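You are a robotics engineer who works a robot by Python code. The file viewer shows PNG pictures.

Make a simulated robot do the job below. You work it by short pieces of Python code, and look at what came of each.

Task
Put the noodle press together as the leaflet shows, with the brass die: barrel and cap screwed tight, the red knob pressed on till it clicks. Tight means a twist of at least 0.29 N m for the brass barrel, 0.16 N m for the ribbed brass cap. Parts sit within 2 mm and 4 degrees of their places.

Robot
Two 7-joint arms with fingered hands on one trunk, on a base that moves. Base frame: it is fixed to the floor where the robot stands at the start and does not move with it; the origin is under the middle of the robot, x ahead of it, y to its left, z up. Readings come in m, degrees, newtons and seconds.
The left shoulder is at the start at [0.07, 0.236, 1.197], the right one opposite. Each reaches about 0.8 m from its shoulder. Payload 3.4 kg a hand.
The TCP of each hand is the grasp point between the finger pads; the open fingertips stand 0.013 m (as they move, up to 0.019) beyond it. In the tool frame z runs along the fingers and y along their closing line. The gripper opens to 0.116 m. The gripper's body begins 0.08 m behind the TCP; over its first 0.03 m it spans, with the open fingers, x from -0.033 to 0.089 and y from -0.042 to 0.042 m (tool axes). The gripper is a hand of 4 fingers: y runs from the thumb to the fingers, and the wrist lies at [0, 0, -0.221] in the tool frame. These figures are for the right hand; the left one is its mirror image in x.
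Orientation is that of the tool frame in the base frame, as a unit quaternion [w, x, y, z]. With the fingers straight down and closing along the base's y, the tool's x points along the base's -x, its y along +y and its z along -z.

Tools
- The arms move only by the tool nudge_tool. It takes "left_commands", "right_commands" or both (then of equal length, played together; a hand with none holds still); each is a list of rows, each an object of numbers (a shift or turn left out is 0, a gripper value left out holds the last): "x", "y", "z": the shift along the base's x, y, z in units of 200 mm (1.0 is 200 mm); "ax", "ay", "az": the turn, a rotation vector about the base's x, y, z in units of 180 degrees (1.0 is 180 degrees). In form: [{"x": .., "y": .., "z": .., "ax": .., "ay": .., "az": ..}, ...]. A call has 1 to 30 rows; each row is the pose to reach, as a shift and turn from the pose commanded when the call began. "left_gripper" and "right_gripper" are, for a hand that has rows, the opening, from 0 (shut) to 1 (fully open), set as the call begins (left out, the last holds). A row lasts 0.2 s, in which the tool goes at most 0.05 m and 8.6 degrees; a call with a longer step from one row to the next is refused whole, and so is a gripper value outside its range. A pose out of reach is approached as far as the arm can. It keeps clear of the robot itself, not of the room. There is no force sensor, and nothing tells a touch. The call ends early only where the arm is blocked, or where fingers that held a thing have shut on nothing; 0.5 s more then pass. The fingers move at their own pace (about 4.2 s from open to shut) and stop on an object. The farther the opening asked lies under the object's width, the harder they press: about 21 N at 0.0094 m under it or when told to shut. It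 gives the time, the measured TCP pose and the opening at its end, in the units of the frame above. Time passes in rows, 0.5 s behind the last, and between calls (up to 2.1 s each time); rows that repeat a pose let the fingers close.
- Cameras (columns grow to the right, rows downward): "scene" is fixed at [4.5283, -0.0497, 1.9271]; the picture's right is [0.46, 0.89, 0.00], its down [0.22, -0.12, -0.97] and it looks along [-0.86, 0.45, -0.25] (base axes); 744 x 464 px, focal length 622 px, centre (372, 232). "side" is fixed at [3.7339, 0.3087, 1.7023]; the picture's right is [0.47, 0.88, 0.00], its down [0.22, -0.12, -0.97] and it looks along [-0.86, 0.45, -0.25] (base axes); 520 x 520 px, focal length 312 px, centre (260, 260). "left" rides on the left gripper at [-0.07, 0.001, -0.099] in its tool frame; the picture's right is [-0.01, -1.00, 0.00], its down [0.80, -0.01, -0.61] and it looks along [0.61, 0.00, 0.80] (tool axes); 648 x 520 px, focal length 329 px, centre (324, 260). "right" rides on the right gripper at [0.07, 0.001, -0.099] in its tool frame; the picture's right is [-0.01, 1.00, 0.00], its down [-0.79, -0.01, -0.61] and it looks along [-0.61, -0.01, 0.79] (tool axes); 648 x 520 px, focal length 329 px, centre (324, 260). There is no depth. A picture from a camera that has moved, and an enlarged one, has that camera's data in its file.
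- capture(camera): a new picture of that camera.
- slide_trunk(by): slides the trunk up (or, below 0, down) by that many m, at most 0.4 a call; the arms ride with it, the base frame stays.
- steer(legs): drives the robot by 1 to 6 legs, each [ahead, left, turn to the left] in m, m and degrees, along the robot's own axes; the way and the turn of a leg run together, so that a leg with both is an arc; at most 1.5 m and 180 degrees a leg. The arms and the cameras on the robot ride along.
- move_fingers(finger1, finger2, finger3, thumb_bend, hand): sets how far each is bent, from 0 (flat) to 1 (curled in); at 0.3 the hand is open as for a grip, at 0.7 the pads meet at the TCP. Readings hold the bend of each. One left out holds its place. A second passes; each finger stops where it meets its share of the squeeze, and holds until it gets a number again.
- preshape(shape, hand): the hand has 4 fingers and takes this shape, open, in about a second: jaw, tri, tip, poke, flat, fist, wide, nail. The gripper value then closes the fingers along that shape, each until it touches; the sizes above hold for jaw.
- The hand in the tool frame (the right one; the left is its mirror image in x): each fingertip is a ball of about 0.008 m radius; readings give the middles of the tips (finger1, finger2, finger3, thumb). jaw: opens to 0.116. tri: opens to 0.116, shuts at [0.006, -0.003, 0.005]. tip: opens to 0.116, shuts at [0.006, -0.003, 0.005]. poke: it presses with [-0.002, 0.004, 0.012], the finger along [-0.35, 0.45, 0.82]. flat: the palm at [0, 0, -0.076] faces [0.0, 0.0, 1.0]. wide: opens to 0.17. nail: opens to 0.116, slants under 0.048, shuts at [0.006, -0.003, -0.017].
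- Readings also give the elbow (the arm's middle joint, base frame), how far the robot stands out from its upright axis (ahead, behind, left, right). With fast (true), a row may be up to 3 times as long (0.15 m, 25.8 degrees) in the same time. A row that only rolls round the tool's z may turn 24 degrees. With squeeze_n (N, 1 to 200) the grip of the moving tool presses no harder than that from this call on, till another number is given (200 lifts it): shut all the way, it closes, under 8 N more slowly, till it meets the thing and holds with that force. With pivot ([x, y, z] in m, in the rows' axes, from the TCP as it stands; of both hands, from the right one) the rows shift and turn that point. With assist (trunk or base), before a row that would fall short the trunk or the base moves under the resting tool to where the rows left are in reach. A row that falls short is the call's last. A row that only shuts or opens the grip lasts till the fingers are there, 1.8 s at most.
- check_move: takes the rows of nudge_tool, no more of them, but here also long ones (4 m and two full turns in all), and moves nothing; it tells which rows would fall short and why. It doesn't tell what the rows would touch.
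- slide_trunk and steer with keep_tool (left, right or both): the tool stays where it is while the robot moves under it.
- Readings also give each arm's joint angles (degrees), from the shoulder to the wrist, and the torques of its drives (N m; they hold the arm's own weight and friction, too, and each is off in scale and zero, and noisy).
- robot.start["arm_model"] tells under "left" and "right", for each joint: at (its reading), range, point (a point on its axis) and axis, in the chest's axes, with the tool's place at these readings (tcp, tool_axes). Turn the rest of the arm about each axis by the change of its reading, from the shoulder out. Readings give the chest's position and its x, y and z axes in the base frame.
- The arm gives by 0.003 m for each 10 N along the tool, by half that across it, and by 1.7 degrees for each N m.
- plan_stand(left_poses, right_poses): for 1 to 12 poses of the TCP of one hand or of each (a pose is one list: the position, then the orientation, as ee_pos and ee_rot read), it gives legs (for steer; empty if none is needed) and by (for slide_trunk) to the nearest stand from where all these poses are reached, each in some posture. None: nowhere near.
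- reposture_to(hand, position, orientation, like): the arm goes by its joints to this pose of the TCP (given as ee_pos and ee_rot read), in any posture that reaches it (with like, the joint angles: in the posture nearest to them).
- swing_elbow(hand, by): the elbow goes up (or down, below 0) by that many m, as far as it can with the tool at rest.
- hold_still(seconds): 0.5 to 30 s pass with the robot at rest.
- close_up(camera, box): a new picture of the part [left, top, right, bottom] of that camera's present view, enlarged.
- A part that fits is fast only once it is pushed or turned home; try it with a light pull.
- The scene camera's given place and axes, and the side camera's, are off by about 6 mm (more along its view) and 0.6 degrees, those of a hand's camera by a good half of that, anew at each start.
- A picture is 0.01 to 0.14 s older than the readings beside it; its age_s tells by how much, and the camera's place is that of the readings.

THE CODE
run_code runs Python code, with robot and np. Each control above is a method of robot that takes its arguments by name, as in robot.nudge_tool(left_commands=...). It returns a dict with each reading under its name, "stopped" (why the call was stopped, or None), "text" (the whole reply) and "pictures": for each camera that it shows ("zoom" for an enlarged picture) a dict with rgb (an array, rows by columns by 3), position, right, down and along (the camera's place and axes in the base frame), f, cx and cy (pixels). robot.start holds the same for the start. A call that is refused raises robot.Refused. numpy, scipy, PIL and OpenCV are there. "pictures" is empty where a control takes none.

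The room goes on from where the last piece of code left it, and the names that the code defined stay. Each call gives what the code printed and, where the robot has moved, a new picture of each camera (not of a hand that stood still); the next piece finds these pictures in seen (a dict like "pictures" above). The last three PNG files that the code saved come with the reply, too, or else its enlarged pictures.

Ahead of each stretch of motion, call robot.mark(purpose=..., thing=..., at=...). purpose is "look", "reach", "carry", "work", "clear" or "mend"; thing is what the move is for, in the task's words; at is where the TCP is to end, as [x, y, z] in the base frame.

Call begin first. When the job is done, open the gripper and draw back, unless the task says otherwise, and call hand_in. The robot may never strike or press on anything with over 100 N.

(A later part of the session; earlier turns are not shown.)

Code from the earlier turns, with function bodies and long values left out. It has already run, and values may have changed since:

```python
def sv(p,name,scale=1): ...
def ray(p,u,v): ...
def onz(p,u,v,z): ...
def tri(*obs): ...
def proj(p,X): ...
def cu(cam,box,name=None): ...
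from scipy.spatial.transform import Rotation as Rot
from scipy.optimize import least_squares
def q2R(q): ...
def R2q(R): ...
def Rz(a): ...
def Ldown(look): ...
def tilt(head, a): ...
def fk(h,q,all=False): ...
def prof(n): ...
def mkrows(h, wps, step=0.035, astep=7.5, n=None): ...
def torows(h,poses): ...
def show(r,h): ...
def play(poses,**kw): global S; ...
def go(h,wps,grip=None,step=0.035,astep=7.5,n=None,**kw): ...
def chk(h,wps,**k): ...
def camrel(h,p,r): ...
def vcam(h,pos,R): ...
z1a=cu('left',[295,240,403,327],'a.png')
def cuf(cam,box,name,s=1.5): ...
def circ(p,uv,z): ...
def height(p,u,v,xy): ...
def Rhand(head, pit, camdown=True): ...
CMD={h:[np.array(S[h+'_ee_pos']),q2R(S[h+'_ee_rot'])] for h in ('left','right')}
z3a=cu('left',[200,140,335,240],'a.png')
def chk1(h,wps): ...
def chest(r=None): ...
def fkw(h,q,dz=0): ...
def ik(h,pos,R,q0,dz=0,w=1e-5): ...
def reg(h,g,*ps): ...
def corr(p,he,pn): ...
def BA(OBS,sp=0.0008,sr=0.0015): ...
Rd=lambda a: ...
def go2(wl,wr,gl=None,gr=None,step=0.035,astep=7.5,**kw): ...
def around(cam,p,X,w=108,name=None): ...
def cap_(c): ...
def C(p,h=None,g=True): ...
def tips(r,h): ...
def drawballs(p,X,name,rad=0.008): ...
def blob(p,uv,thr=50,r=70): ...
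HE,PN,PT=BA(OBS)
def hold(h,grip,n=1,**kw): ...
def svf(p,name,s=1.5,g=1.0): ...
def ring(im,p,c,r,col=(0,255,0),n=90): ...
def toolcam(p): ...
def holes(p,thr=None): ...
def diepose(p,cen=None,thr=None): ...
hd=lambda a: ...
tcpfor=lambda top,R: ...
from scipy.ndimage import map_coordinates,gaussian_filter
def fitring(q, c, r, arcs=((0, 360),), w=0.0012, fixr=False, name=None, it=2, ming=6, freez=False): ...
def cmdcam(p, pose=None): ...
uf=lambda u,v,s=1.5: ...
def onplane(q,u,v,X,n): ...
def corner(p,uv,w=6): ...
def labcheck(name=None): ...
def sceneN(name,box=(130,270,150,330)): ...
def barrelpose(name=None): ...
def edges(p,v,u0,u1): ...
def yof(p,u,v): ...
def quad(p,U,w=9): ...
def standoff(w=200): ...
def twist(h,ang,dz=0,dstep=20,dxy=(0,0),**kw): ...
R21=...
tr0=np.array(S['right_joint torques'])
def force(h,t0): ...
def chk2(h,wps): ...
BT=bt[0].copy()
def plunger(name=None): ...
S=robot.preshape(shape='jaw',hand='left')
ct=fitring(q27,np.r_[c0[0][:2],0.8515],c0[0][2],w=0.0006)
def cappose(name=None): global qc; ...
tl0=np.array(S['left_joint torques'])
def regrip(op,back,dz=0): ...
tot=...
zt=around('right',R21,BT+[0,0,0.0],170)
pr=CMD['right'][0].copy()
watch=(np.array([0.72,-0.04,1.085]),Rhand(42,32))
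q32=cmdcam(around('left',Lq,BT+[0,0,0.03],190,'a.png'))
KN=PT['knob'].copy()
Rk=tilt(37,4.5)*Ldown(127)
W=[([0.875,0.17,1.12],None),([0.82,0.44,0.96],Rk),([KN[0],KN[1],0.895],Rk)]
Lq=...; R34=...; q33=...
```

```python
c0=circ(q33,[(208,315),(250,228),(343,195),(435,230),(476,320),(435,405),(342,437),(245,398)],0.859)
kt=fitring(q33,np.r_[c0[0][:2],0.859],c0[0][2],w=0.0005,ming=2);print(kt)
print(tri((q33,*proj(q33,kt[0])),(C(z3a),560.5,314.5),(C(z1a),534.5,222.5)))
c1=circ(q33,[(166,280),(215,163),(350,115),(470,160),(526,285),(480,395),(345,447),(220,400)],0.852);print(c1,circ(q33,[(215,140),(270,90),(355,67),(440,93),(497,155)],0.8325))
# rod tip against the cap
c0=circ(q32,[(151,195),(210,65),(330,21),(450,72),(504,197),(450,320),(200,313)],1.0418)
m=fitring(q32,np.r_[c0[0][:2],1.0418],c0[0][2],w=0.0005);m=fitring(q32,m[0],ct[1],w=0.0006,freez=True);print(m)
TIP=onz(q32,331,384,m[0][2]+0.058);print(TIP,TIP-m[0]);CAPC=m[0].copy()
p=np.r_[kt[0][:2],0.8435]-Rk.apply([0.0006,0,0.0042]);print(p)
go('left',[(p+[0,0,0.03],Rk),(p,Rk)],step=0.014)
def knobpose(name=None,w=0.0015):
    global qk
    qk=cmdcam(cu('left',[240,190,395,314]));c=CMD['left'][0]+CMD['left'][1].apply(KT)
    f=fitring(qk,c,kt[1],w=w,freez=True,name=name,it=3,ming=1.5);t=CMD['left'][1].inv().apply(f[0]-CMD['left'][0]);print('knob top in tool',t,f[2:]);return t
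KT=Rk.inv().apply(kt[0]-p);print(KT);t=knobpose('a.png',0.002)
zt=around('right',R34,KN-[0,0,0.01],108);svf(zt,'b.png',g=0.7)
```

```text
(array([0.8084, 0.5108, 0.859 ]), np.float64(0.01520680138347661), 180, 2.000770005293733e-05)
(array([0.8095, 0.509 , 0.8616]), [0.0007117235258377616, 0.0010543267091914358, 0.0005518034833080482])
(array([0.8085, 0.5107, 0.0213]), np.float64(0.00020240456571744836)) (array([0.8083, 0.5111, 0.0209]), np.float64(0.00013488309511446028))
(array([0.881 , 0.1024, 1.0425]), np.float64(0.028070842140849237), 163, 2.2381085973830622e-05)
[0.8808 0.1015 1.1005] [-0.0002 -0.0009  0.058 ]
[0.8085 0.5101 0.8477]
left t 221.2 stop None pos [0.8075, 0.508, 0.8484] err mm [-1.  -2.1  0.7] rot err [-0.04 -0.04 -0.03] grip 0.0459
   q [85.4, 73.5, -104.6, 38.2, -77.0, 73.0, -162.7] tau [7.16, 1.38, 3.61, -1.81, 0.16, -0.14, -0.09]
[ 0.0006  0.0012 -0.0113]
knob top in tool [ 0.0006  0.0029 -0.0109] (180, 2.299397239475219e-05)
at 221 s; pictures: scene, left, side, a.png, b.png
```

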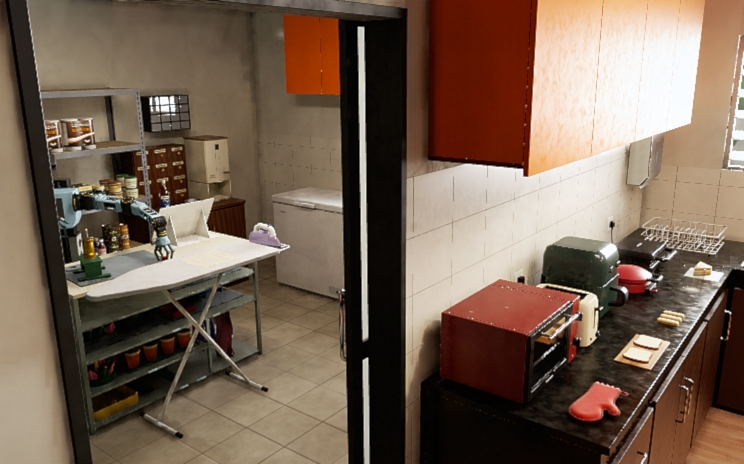

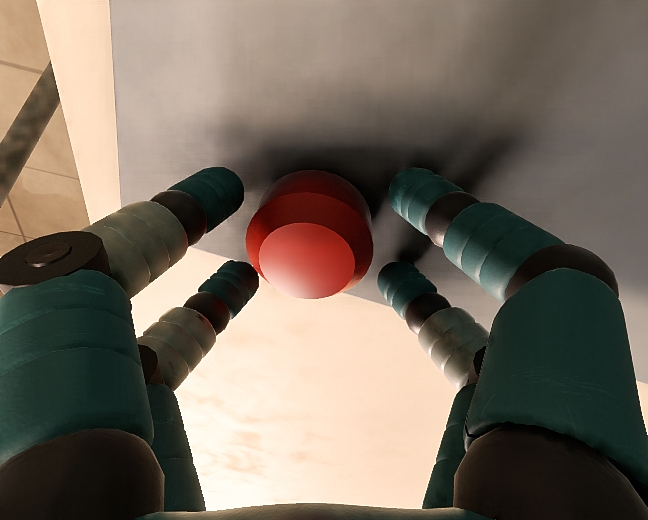

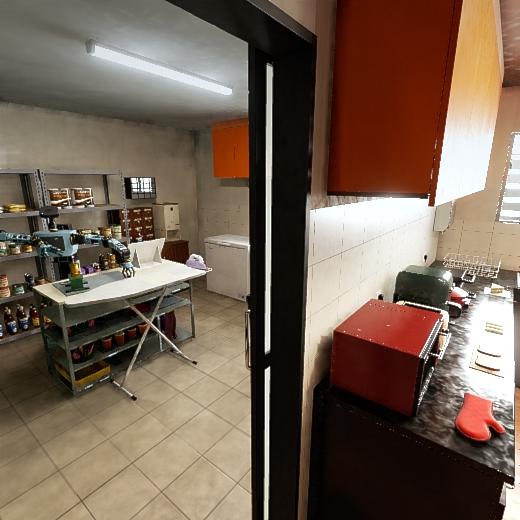

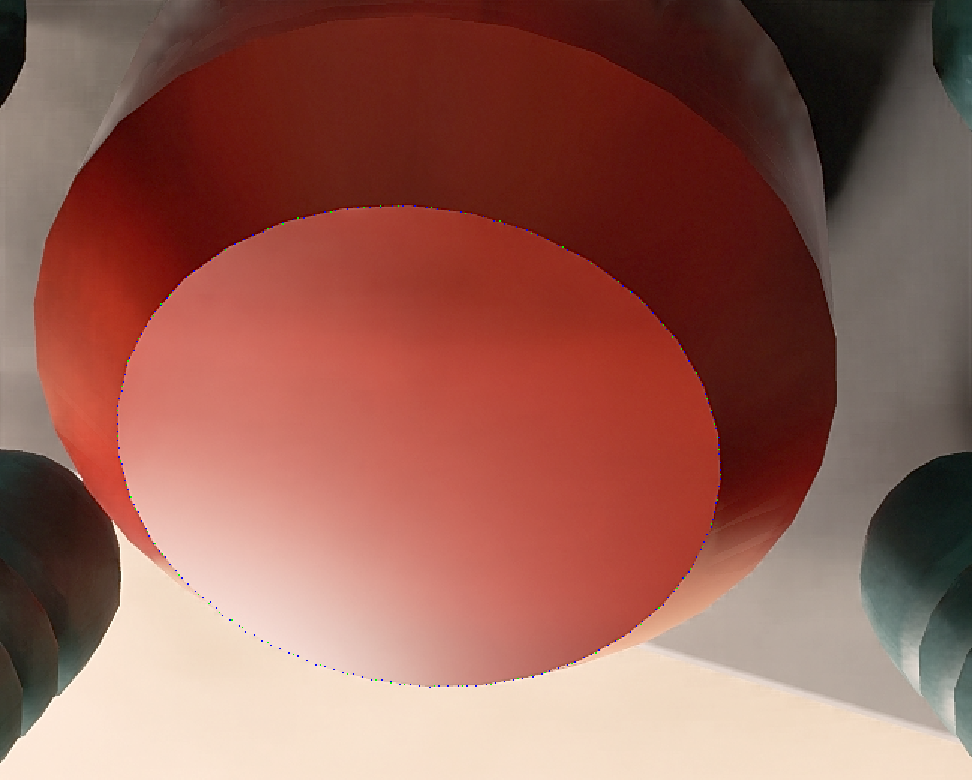

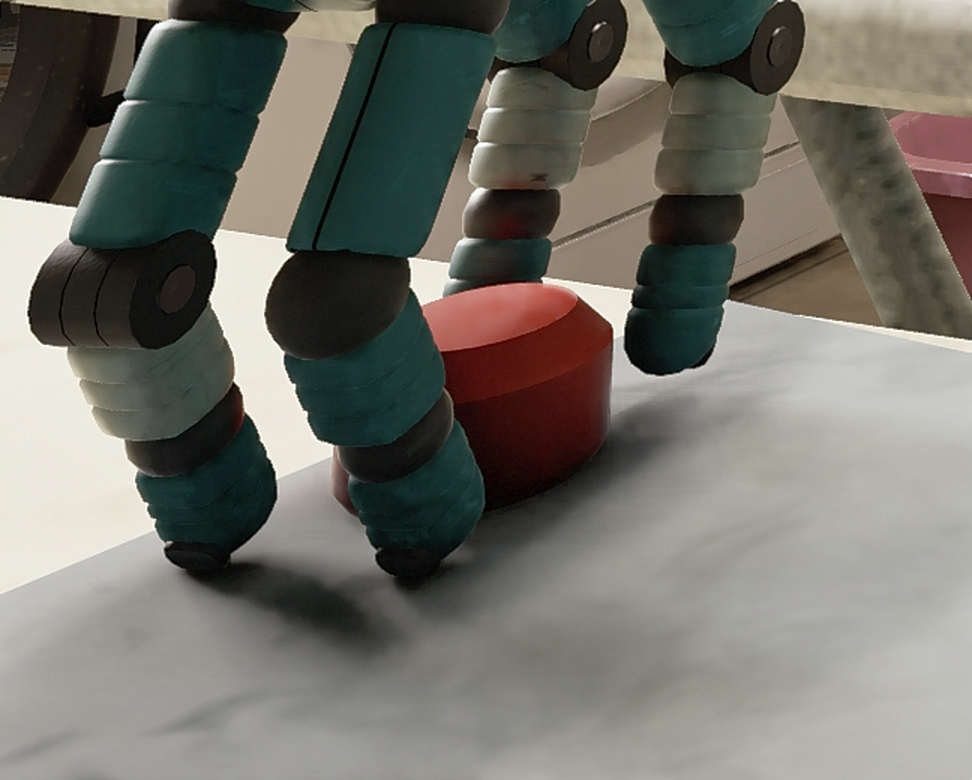

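```python
p=CMD['left'][0]+0.0015*hd(37)
play({'left':[(p,Rk)]*6},left_gripper=0.0,squeeze_n=200);print(S['left_fingertips'])
KT=knobpose(w=0.002)
if 0.016<S['left_grip_width']<0.028:
    pk=TIP+[0,0,0.027+0.005]-Rk.apply(KT)
    robot.mark(purpose='carry',thing='red knob',at=(pk-[0,0,0.016]).tolist())
    go('left',[(p+[0,-0.003,0.025],Rk)],step=0.012);t=knobpose()
    if np.linalg.norm(t-KT)<0.0015:
        KT=t;pk=TIP+[0,0,0.027+0.005]-Rk.apply(KT)
        W=[([0.82,0.43,0.98],Rk),([0.868,0.19,1.13],Rk),(pk+[0,0,0.008],Rk),(pk,Rk)]
        if chk2('left',mkrows('left',W,step=0.035)):
            go('left',W,step=0.035);tl0=np.array(S['left_joint torques'])
            KT=knobpose('c.png');q35=cmdcam(cu('left',[230,75,410,220],'a.png'))
            z35=around('right',R34,BT+[0,0,0.065],108);svf(z35,'b.png',g=0.7)
```

```text
left t 222.9 stop None pos [0.809, 0.5104, 0.8475] err mm [-0.7 -0.6 -0.2] rot err [-0.04 -0.04 -0.03] grip 0.0218
   q [84.9, 72.6, -104.5, 36.6, -76.4, 73.0, -163.4] tau [8.56, 2.56, 3.62, -1.54, 0.0, -0.07, -0.05]
[[-0.0194, 0.0184, 0.0042], [0.0194, 0.0185, 0.0041], [0.0187, -0.0168, 0.0041], [-0.0187, -0.0159, 0.0039]]
knob top in tool [ 0.0036  0.0017 -0.0118] (180, 0.000180962808156682)
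left t 224.0 stop None pos [0.809, 0.5082, 0.8718] err mm [-0.7  0.2 -0.9] rot err [-0.04 -0.04 -0.03] grip 0.0219
   q [89.4, 74.7, -103.9, 39.9, -80.3, 76.3, -161.6] tau [8.32, 1.36, 4.16, -1.19, -0.03, -0.03, -0.02]
knob top in tool [ 0.0041  0.0016 -0.0115] (179, 0.00021942005692260347)
every row is in reach
left t 228.1 stop None pos [0.8828, 0.0966, 1.1204] err mm [ 0.1 -1.2 -0.5] rot err [-0.04 -0.04 -0.03] grip 0.0217
   q [112.9, 31.5, -94.4, 43.9, -86.1, 107.3, -114.6] tau [14.12, -0.53, 4.25, -0.58, 0.04, -0.14, -0.03]
knob top in tool [ 0.004   0.0012 -0.012 ] (178, 0.00018527619687384086)
at 228 s; pictures: scene, left, side, c.png, a.png, b.png
```

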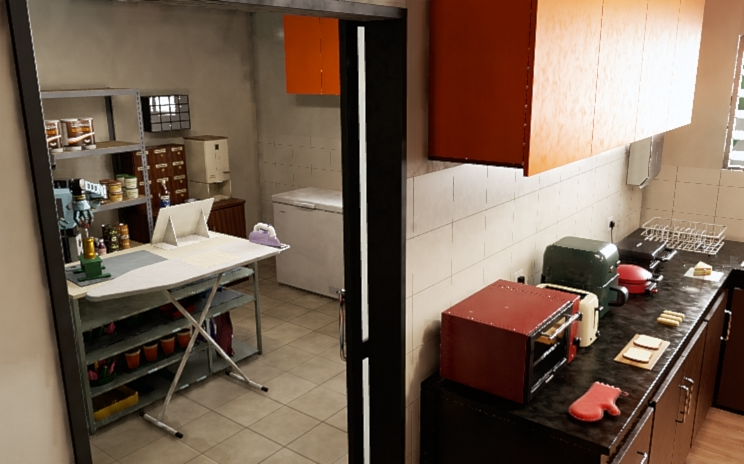

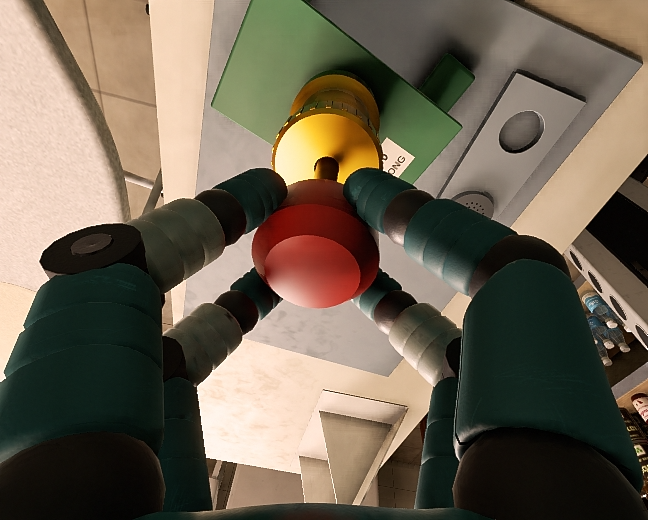

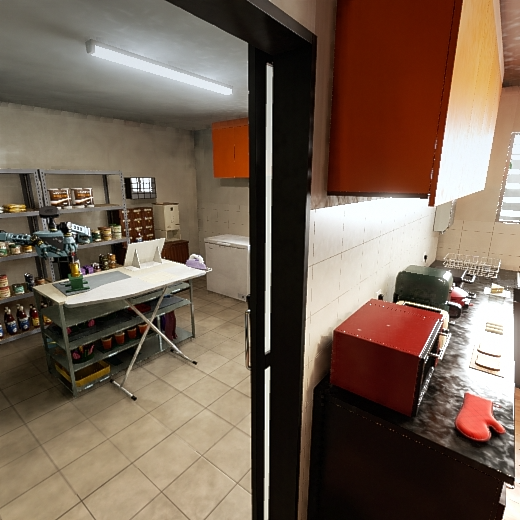

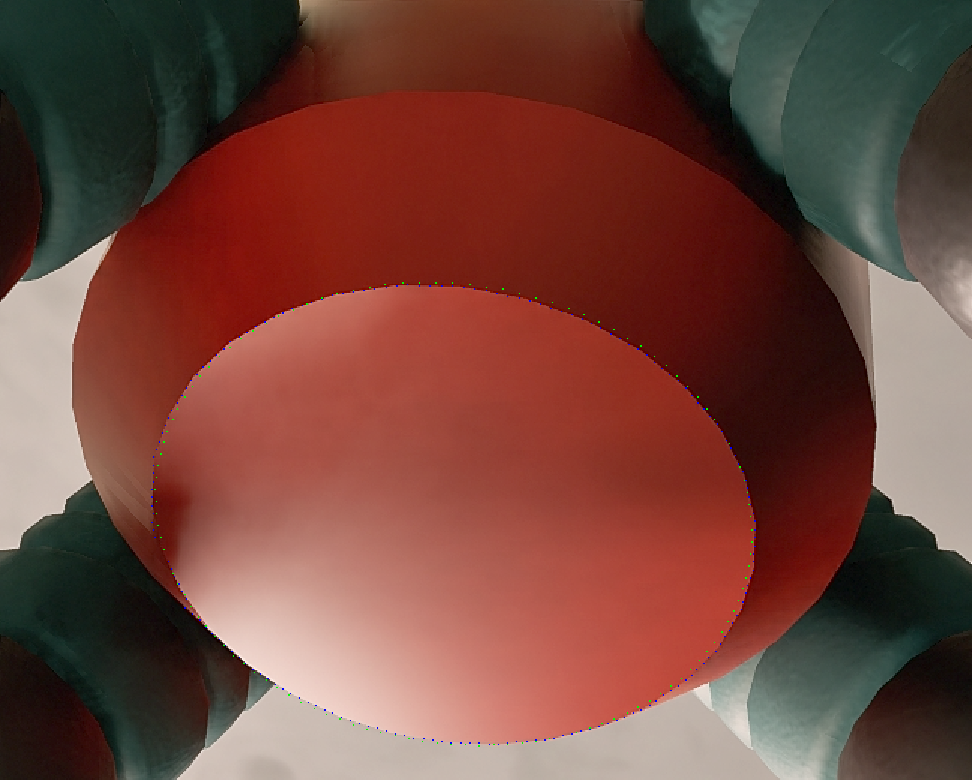

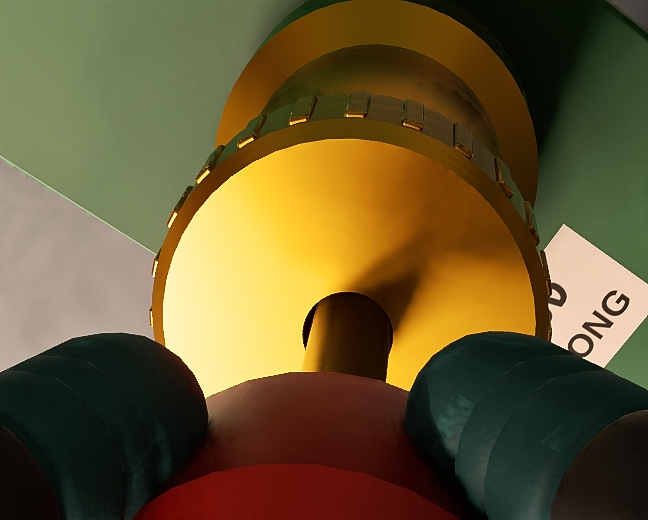

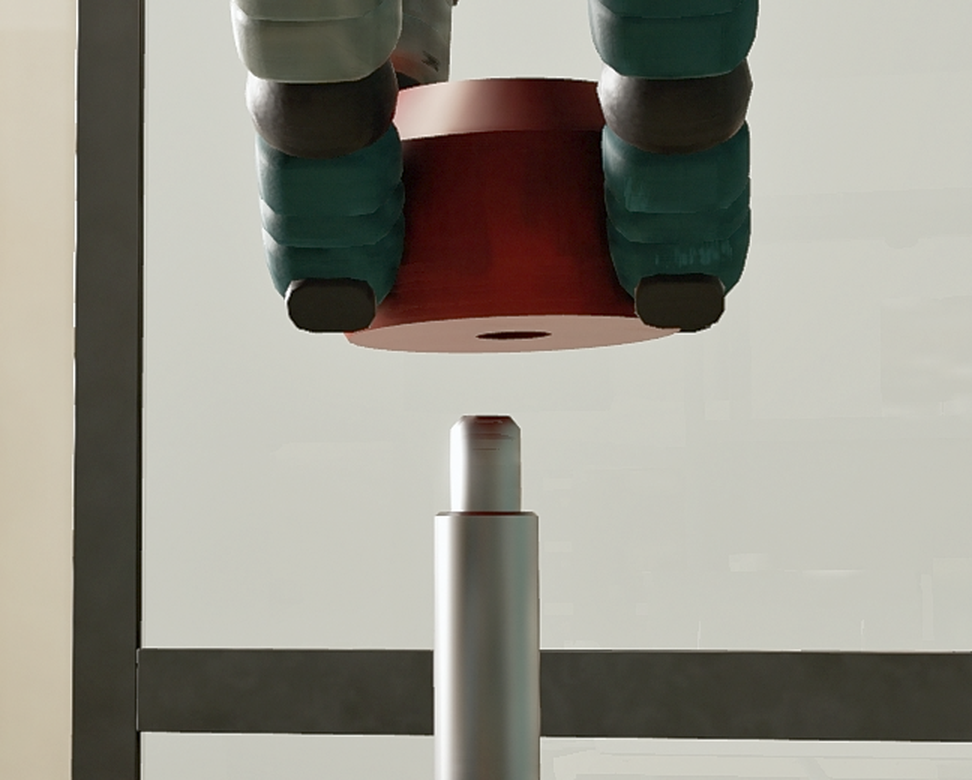

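```python
ks=fitring(q33,np.r_[c1[0][:2],0.852],c1[0][2],arcs=((200,420),),w=0.0004,ming=1.5);zs_=height(q33,*proj(q33,ks[0]),kt[0])[2]
ks=fitring(q33,np.r_[kt[0][:2],zs_],ks[1],arcs=((200,420),),w=0.0004,ming=1.5);print(ks)
KM=[(0.0,kt[1]),(kt[0][2]-zs_,ks[1])];print(KM)
def edgepts(q,c,Rm,r,A,w,ming=1.5):
    im=gaussian_filter(np.sqrt(q['rgb'].astype(float))*16,(1,1,0));U=[];ss=np.linspace(-w,w,61)
    for a in A:
        e=Rm.apply(hd(a));uv=np.array([proj(q,c+(r+s)*e) for s in ss])-.5
        if uv.min()<1 or uv[:,0].max()>646 or uv[:,1].max()>518: continue
        v=np.array([map_coordinates(im[...,j],[uv[:,1],uv[:,0]],order=1) for j in range(3)])
        g=gaussian_filter(np.linalg.norm(np.gradient(v,axis=1),axis=0)/np.linalg.norm(uv[1]-uv[0]),1.5);i=np.argmax(g)
        if 2<i<58 and g[i]>ming: U.append(uv[i]+.5)
    return U
def knob5(x0=None,name=None):
    q=cmdcam(cu('left',[240,190,395,314]))
    x=np.r_[CMD['left'][0]+CMD['left'][1].apply(KT),0,0] if x0 is None else x0
    for w in (0.001,0.0005,0.0003):
        Rm=Rot.from_rotvec([x[3],x[4],0]);n=Rm.apply([0,0,1])
        Us=[edgepts(q,x[:3]-d*n,Rm,r,A,w) for (d,r),A in zip(KM,(np.arange(0,360,3),np.arange(200,415,3)))]
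        def f(x):
            n=Rot.from_rotvec([x[3],x[4],0]).apply([0,0,1])
            return np.array([np.linalg.norm(onplane(q,*u,x[:3]-d*n,n)-(x[:3]-d*n))-r for (d,r),U in zip(KM,Us) for u in U])*1000
        s=least_squares(f,x,loss='cauchy',f_scale=0.1,x_scale=[1e-3]*3+[.03]*2);x=s.x
    n=Rot.from_rotvec([x[3],x[4],0]).apply([0,0,1]);print('top',x[:3],'lean toward 37/127 deg',np.degrees([n@hd(37),n@hd(127)]),np.median(np.abs(s.fun)),len(s.fun));return x,n
x,n=knob5()
c0=circ(q35,[(163,310),(200,205),(280,150),(350,139),(440,165),(510,235),(536,320)],1.0425)
m=fitring(q35,np.r_[c0[0][:2],1.0425],c0[0][2],arcs=((222,395),),w=0.0005);m=fitring(q35,m[0],ct[1],arcs=((222,395),),w=0.0005,freez=True);print(m)
tipn=m[0]+(TIP-CAPC);hole=x[:3]-0.0265*n;B2=np.c_[hd(37),hd(127),[0,0,1]];print((tipn-hole)@B2*1000)
zs=sceneN('c.png',(0,160,130,300))
```

```text
(array([0.8084, 0.5108, 0.8518]), np.float64(0.021274291949813985), 110, 2.6806775144548253e-05)
[(0.0, np.float64(0.01520680138347661)), (np.float64(0.007167686048502597), np.float64(0.021274291949813985))]
top [0.881  0.1003 1.1342] lean toward 37/127 deg [1.4275 1.7081] 0.026812637082668928 190
(array([0.8812, 0.1028, 1.0421]), np.float64(0.028070842140849237), 85, 1.916939798035297e-05)
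[ 1.6153  1.9619 -7.5647]
at 228 s; pictures: c.png
```

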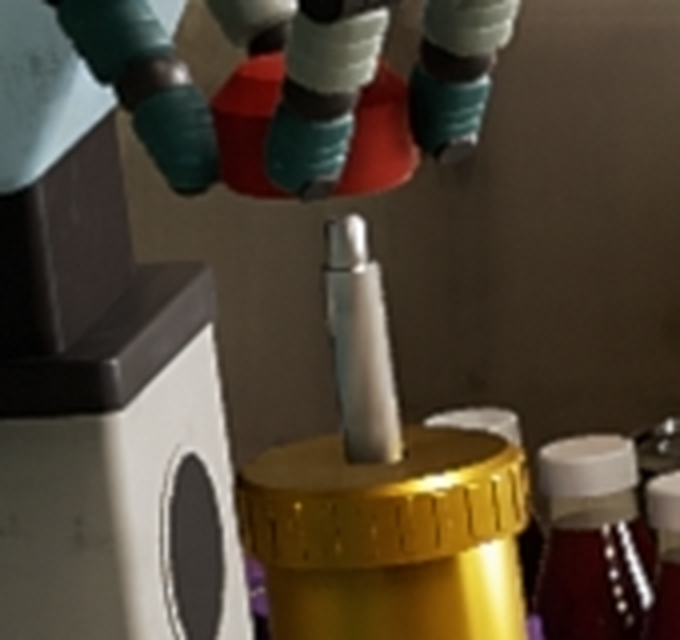

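```python
hole=hole+B2@[0,-0.0013,0.0019]
dR=Rot.from_rotvec(np.cross(n,[0,0,1]));Rk2=dR*Rk
p=hole+B2@[0.0017,0.0034,-0.008]+dR.apply(CMD['left'][0]-hole)
KT=Rk.inv().apply(x[:3]-CMD['left'][0])
if chk2('left',[(p,Rk2)]):
    go('left',[(p+[0,0,0.004],Rk2),(p,Rk2)],step=0.004);tl0=np.array(S['left_joint torques'])
    x,n=knob5()
    q36=cmdcam(cu('left',[230,75,410,220]))
    m=fitring(q36,m[0],ct[1],arcs=((222,395),),w=0.001,freez=True,it=3,name='a.png');print(m)
    print((m[0]+(TIP-CAPC)-(x[:3]-0.0265*n))@B2*1000)
    z36=around('right',R34,BT+[0,0,0.065],108);svf(z36,'b.png',g=0.7)
```

```text
every row is in reach
left t 230.2 stop None pos [0.8824, 0.1008, 1.1124] err mm [ 0.4 -0.3 -0.5] rot err [-0.26 -0.03  0.03] grip 0.0216
   q [112.4, 32.7, -95.2, 46.7, -87.1, 106.8, -113.5] tau [14.65, -0.51, 4.4, -0.69, 0.0, 0.0, -0.03]
top [0.8802 0.103  1.1262] lean toward 37/127 deg [-0.0993 -0.2384] 0.026553298718620492 190
(array([0.8806, 0.1024, 1.0429]), np.float64(0.028070842140849237), 81, 1.4304256399574888e-05)
[-0.8248 -1.472   1.1925]
at 230 s; pictures: scene, left, side, a.png, b.png
```

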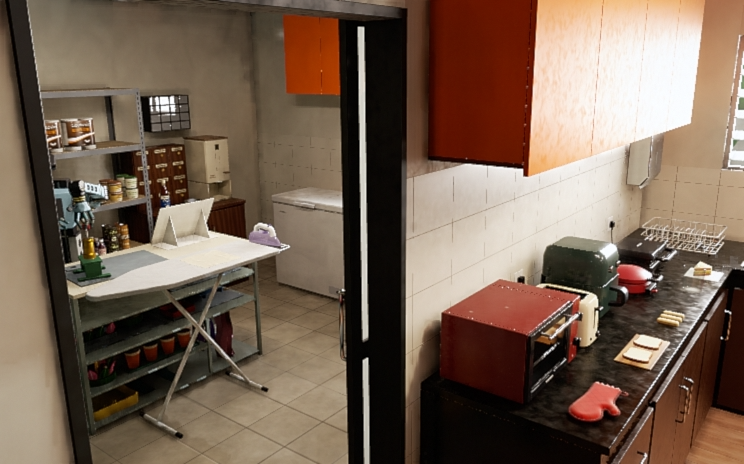

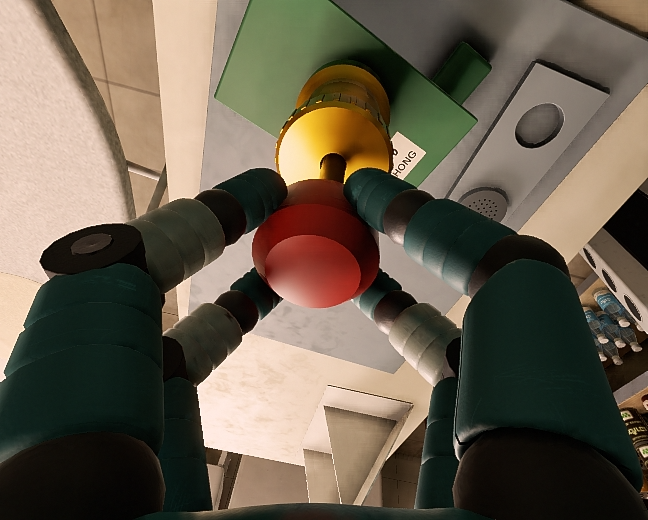

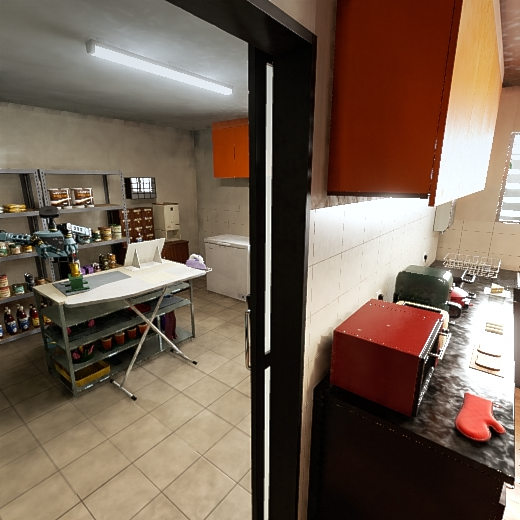

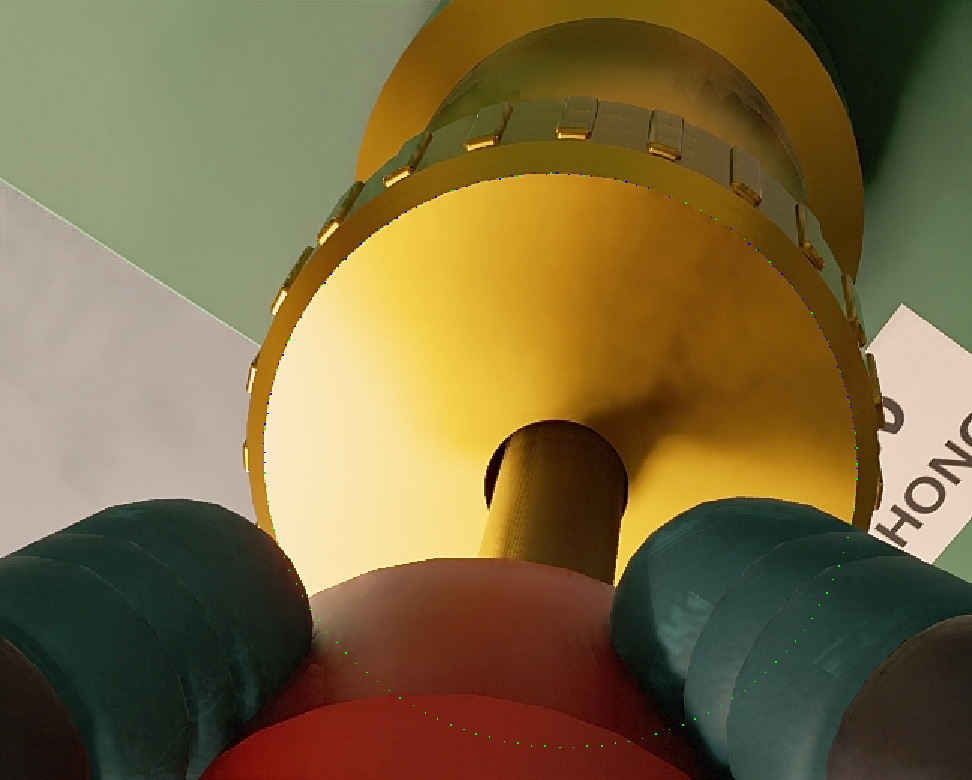

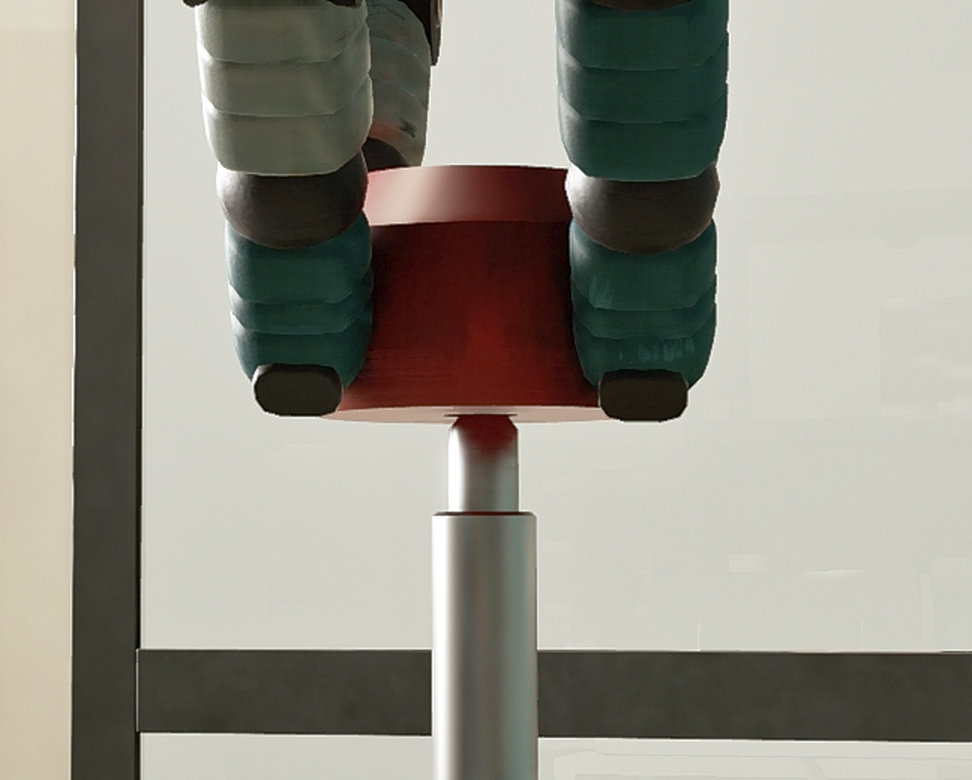

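```python
pk=CMD['left'][0]+B2@[-0.0007,-0.0004,0]
robot.mark(purpose='work',thing='red knob',at=(pk-[0,0,0.014]).tolist())
go('left',[(pk-[0,0,0.0005],Rk2),(pk-[0,0,0.006],Rk2)],step=0.002);F=force('left',tl0);print(F)
svf(around('right',R34,BT+[0,0,0.065],108),'a.png',g=0.7)
if F[2]>-7:
    go('left',[(pk-[0,0,0.013],Rk2)],step=0.002);F=force('left',tl0);print(F)
    svf(around('right',R34,BT+[0,0,0.065],108),'b.png',g=0.7)
x,n=knob5();print(Rk2.inv().apply(x[:3]-CMD['left'][0])-KT)
```

```text
left t 232.0 stop None pos [0.8821, 0.0998, 1.1073] err mm [ 0.4 -0.5  0.4] rot err [-0.26 -0.03  0.03] grip 0.0217
   q [111.9, 33.2, -95.2, 47.8, -87.1, 106.3, -113.0] tau [14.02, -1.04, 4.29, -0.82, -0.11, -0.08, -0.07]
[ 0.6184  0.1991 -0.8042]
left t 233.6 stop None pos [0.881, 0.0997, 1.1006] err mm [-0.7 -0.6  0.7] rot err [-0.26 -0.03  0.03] grip 0.022
   q [111.4, 34.0, -95.2, 49.1, -87.1, 105.7, -112.4] tau [12.46, -0.53, 3.78, -0.7, -0.01, 0.07, -0.06]
[-0.0112  0.3888 -3.5529]
top [0.8799 0.1023 1.1139] lean toward 37/127 deg [-0.1373  0.0797] 0.024907581486049643 191
[ 0.0001  0.     -0.0007]
at 234 s; pictures: scene, left, side, a.png, b.png
```

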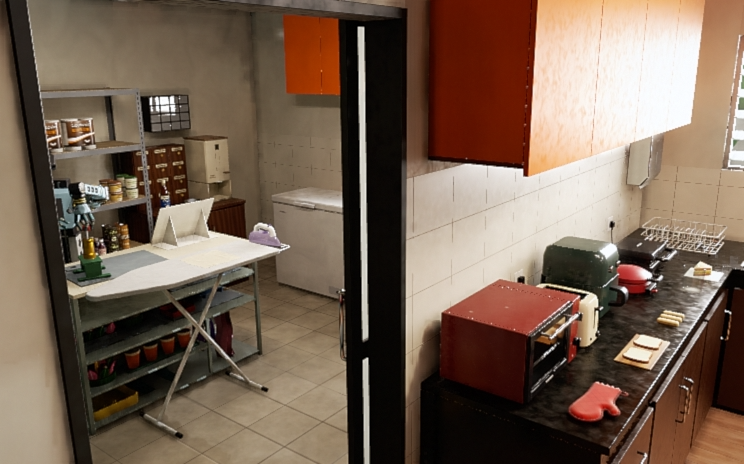

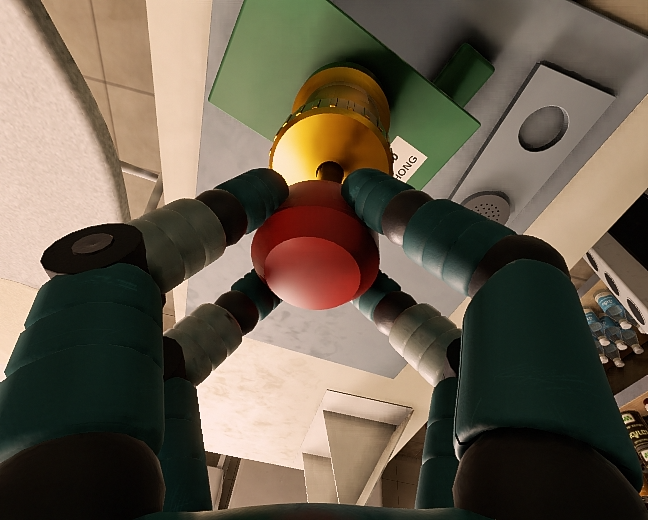

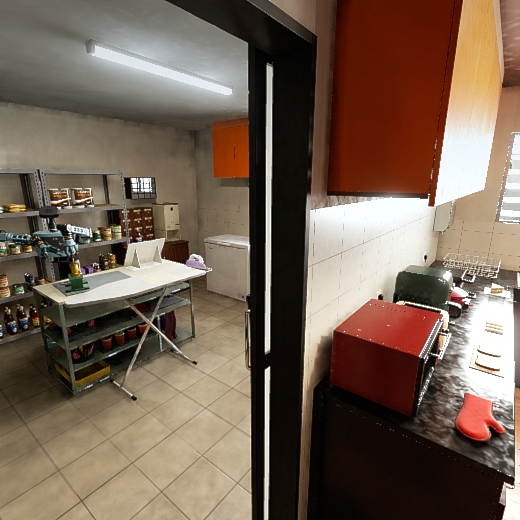

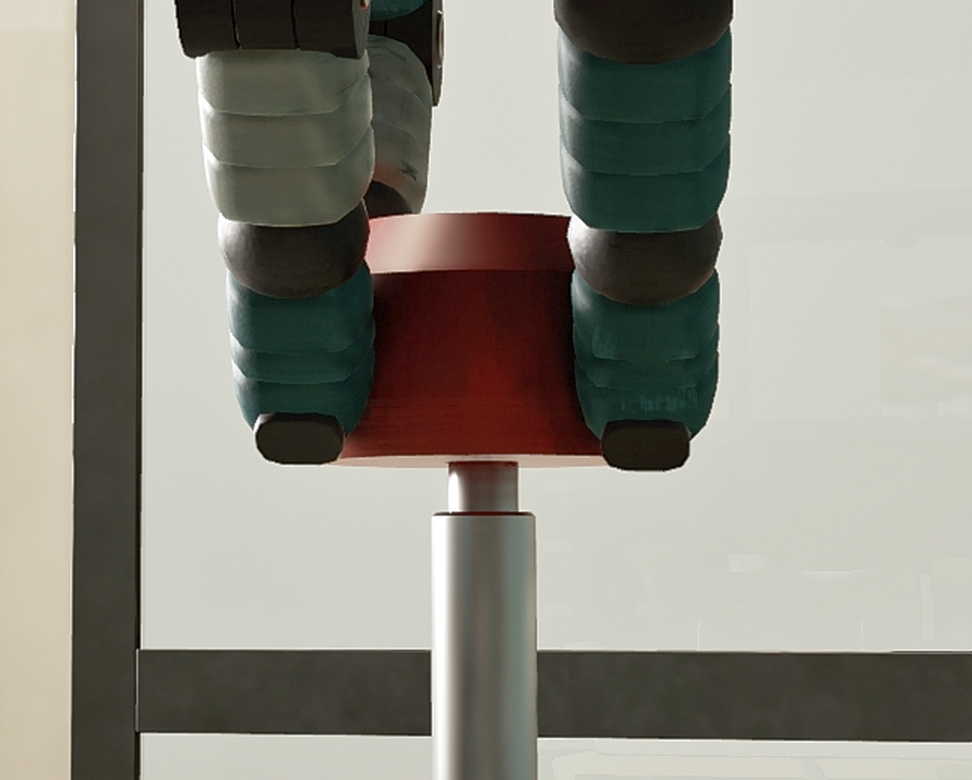

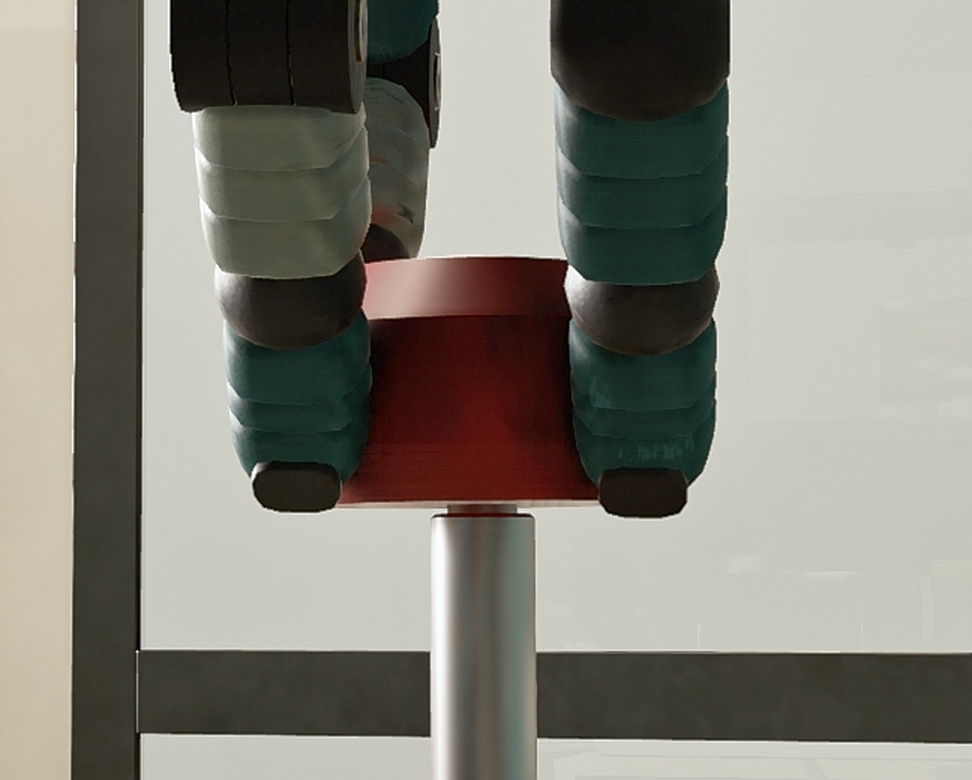

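```python
robot.mark(purpose='work', thing='red knob', at=list(map(float,pk-[0,0,0.02])))
go('left',[(pk-[0,0,0.019],Rk2)],step=0.002)
print(force('left',tl0))
print({k:v for k,v in S.items() if k not in ('pictures','text')})
R35=cap_('right')
svf(around('right',R34,BT+[0,0,0.065],108),'b.png',g=0.7)
```

```text
left t 236.1 stop None pos [0.8811, 0.1002, 1.1001] err mm [-0.6 -0.1  6.2] rot err [-0.26 -0.28 -0.13] grip 0.0219
   q [111.1, 34.1, -95.2, 49.4, -87.2, 105.4, -112.2] tau [6.73, -0.22, 1.6, 0.03, 0.6, 0.24, -0.02]
[ -1.3483  -0.6839 -14.5647]
{'stopped': None, 't': 236.1, 'left_ee_pos': [0.8811, 0.1002, 1.1001], 'left_ee_rot': [0.013, 0.447, 0.893, 0.052], 'left_grip_width': 0.0219, 'left_shape': 'jaw', 'left_bend': [0.64, 0.64, 0.65, 0.63], 'left_fingertips': [[-0.019, 0.017, 0.0036], [0.0189, 0.0185, 0.0036], [0.0192, -0.0161, 0.0027], [-0.0177, -0.0154, 0.0034]], 'left_joint angles': [111.1, 34.1, -95.2, 49.4, -87.2, 105.4, -112.2], 'left_joint torques': [6.73, -0.22, 1.6, 0.03, 0.6, 0.24, -0.02], 'left_elbow': [0.6061, 0.2159, 1.2306], 'right_ee_pos': [0.7172, -0.0414, 1.0862], 'right_ee_rot': [0.452, -0.314, 0.817, 0.175], 'right_grip_width': 0.1155, 'right_shape': 'jaw', 'right_bend': [0.3, 0.3, 0.3, 0.3], 'right_fingertips': [[0.0192, 0.066, 0.0052], [-0.0185, 0.0664, 0.0042], [-0.019, -0.0655, 0.0054], [0.0192, -0.0664, 0.0047]], 'right_joint angles': [110.1, 20.4, -98.9, 107.1, -112.5, 34.6, 138.8], 'right_joint torques': [11.99, 0.68, 6.65, -2.13, -0.39, -0.44, 0.06], 'right_elbow': [0.4335, -0.4375, 1.2328], "left joints allow a turn about the tool's z of": [60.0, -280.0], 'trunk travel left (down, up)': [-0.653, 0.287], 'robot x, y, heading': [0.2145, -0.05, -16.8], 'stands out': [0.674, 0.263, 0.426, 0.362], 'chest position': [0.2164, -0.0504, 1.1458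], 'chest axes': [[0.9577, -0.2877, -0.0017], [0.2877, 0.9577, 0.0], [0.0016, -0.0004, 1.0]]}
at 236 s; pictures: scene, side, b.png
```

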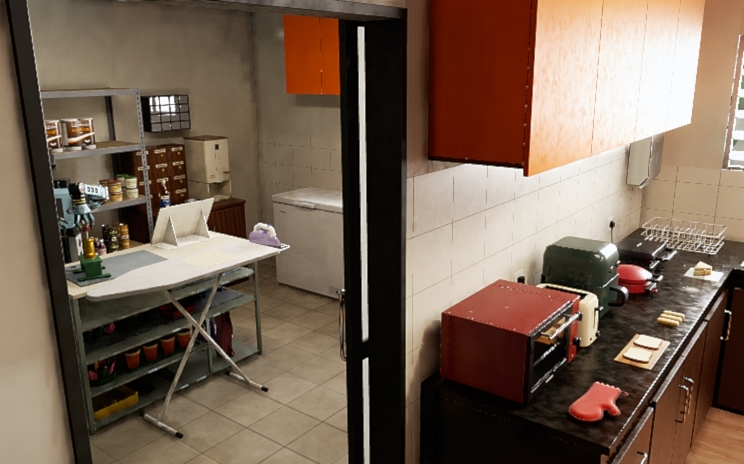

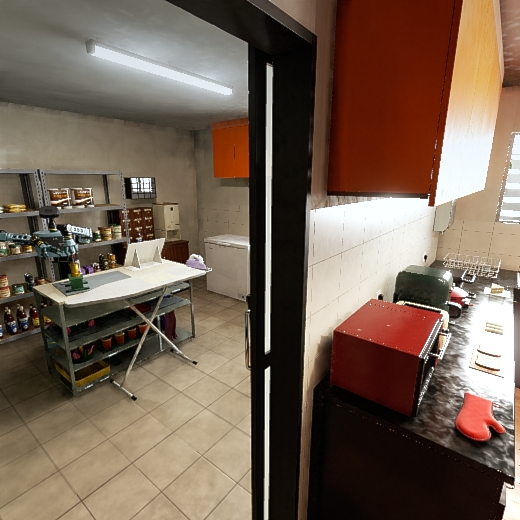

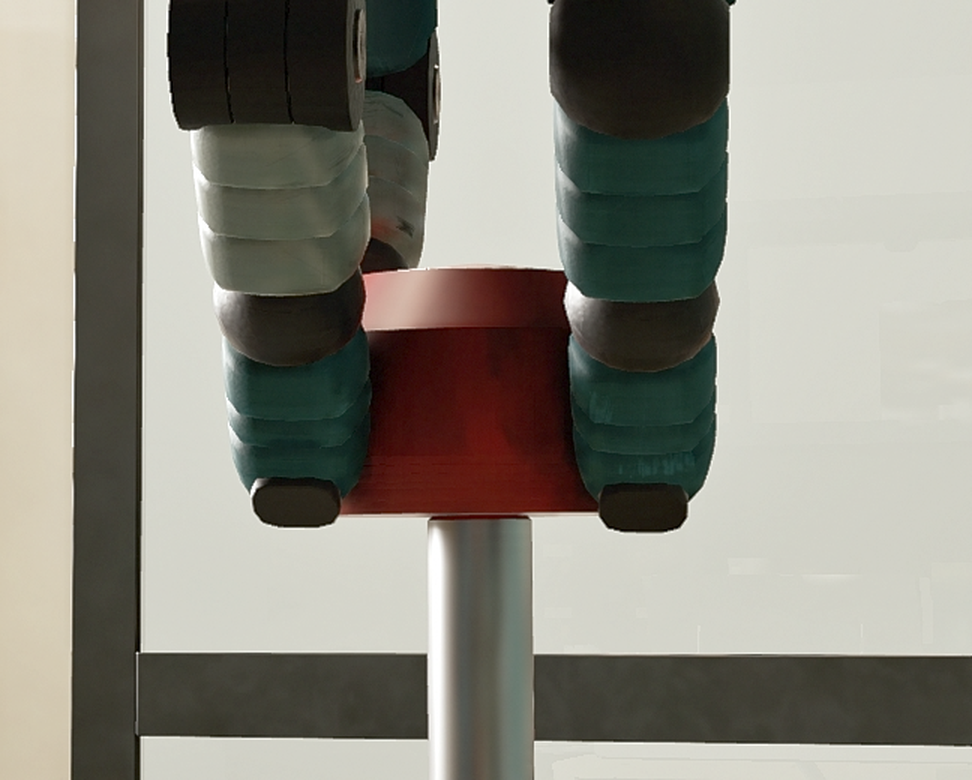

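```python
go('left',[(pk-[0,0,0.026],Rk2)],step=0.002)
print(force('left',tl0))
svf(around('right',R34,BT+[0,0,0.065],108),'b.png',g=0.7)
```

```text
left t 237.3 stop None pos [0.8793, 0.0993, 1.0986] err mm [-2.4 -1.  11.7] rot err [-0.31 -0.38 -0.14] grip 0.0219
   q [110.8, 34.1, -95.2, 49.4, -87.3, 105.2, -112.2] tau [-0.31, -0.81, -0.71, 0.99, 1.22, 0.59, -0.05]
[ -3.3755  -1.5658 -27.1436]
at 237 s; pictures: scene, side, b.png
```

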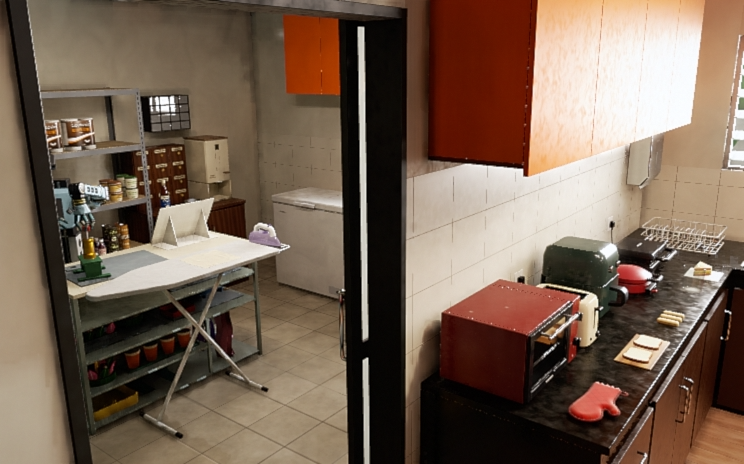

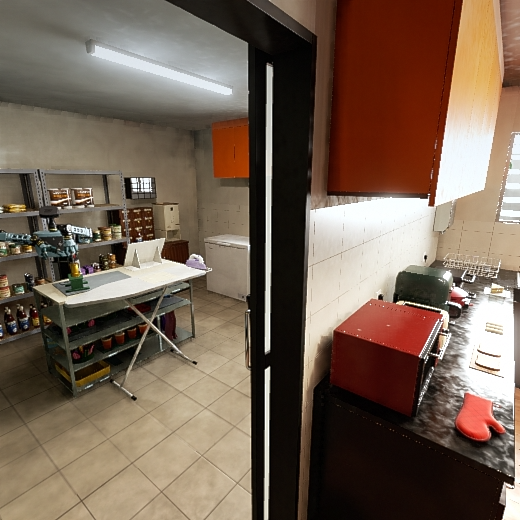

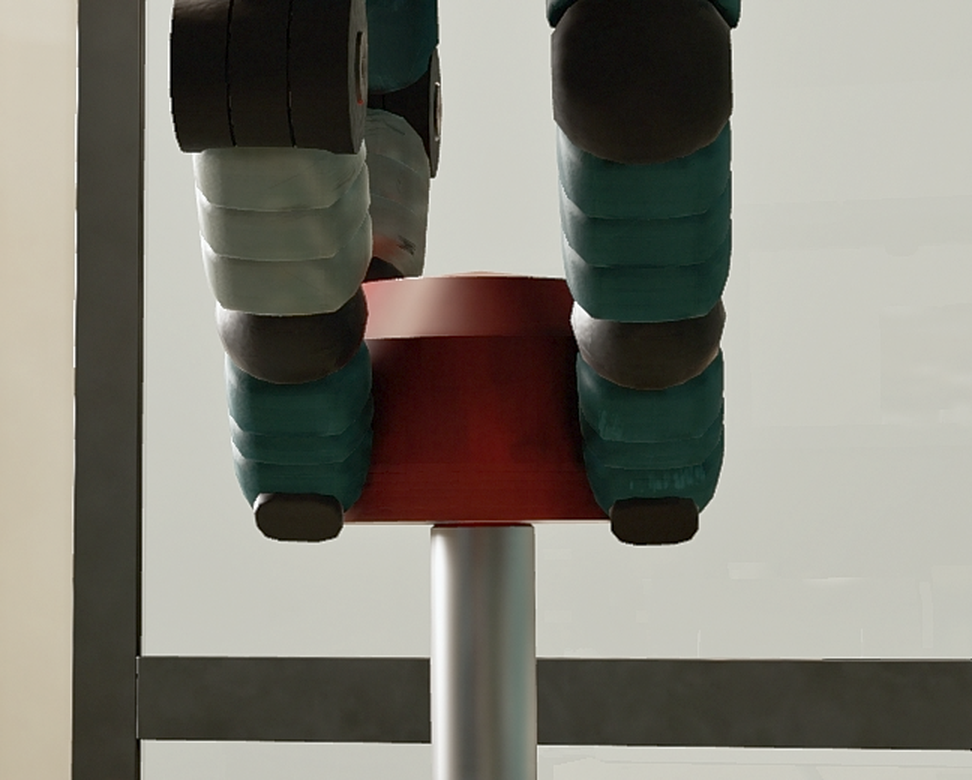

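```python
robot.mark(purpose='work', thing='red knob', at=list(map(float,pk-[0,0,0.005])))
go('left',[(pk-[0,0,0.005],Rk2)],step=0.004)
print(force('left',tl0))
svf(around('right',R34,BT+[0,0,0.065],108),'b.png',g=0.7)
svf(around('right',R34,BT+[0,0,0.02],200),'c.png',g=0.7)
```

```text
left t 239.2 stop None pos [0.8824, 0.099, 1.1062] err mm [ 0.7 -1.3 -1.7] rot err [-0.21  0.33 -0.11] grip 0.0216
   q [111.8, 32.9, -95.0, 47.2, -87.2, 106.8, -113.3] tau [16.96, -1.17, 5.01, -1.27, -0.35, -0.08, -0.09]
[0.9016 0.8401 4.3929]
at 239 s; pictures: scene, left, side, b.png, c.png
```

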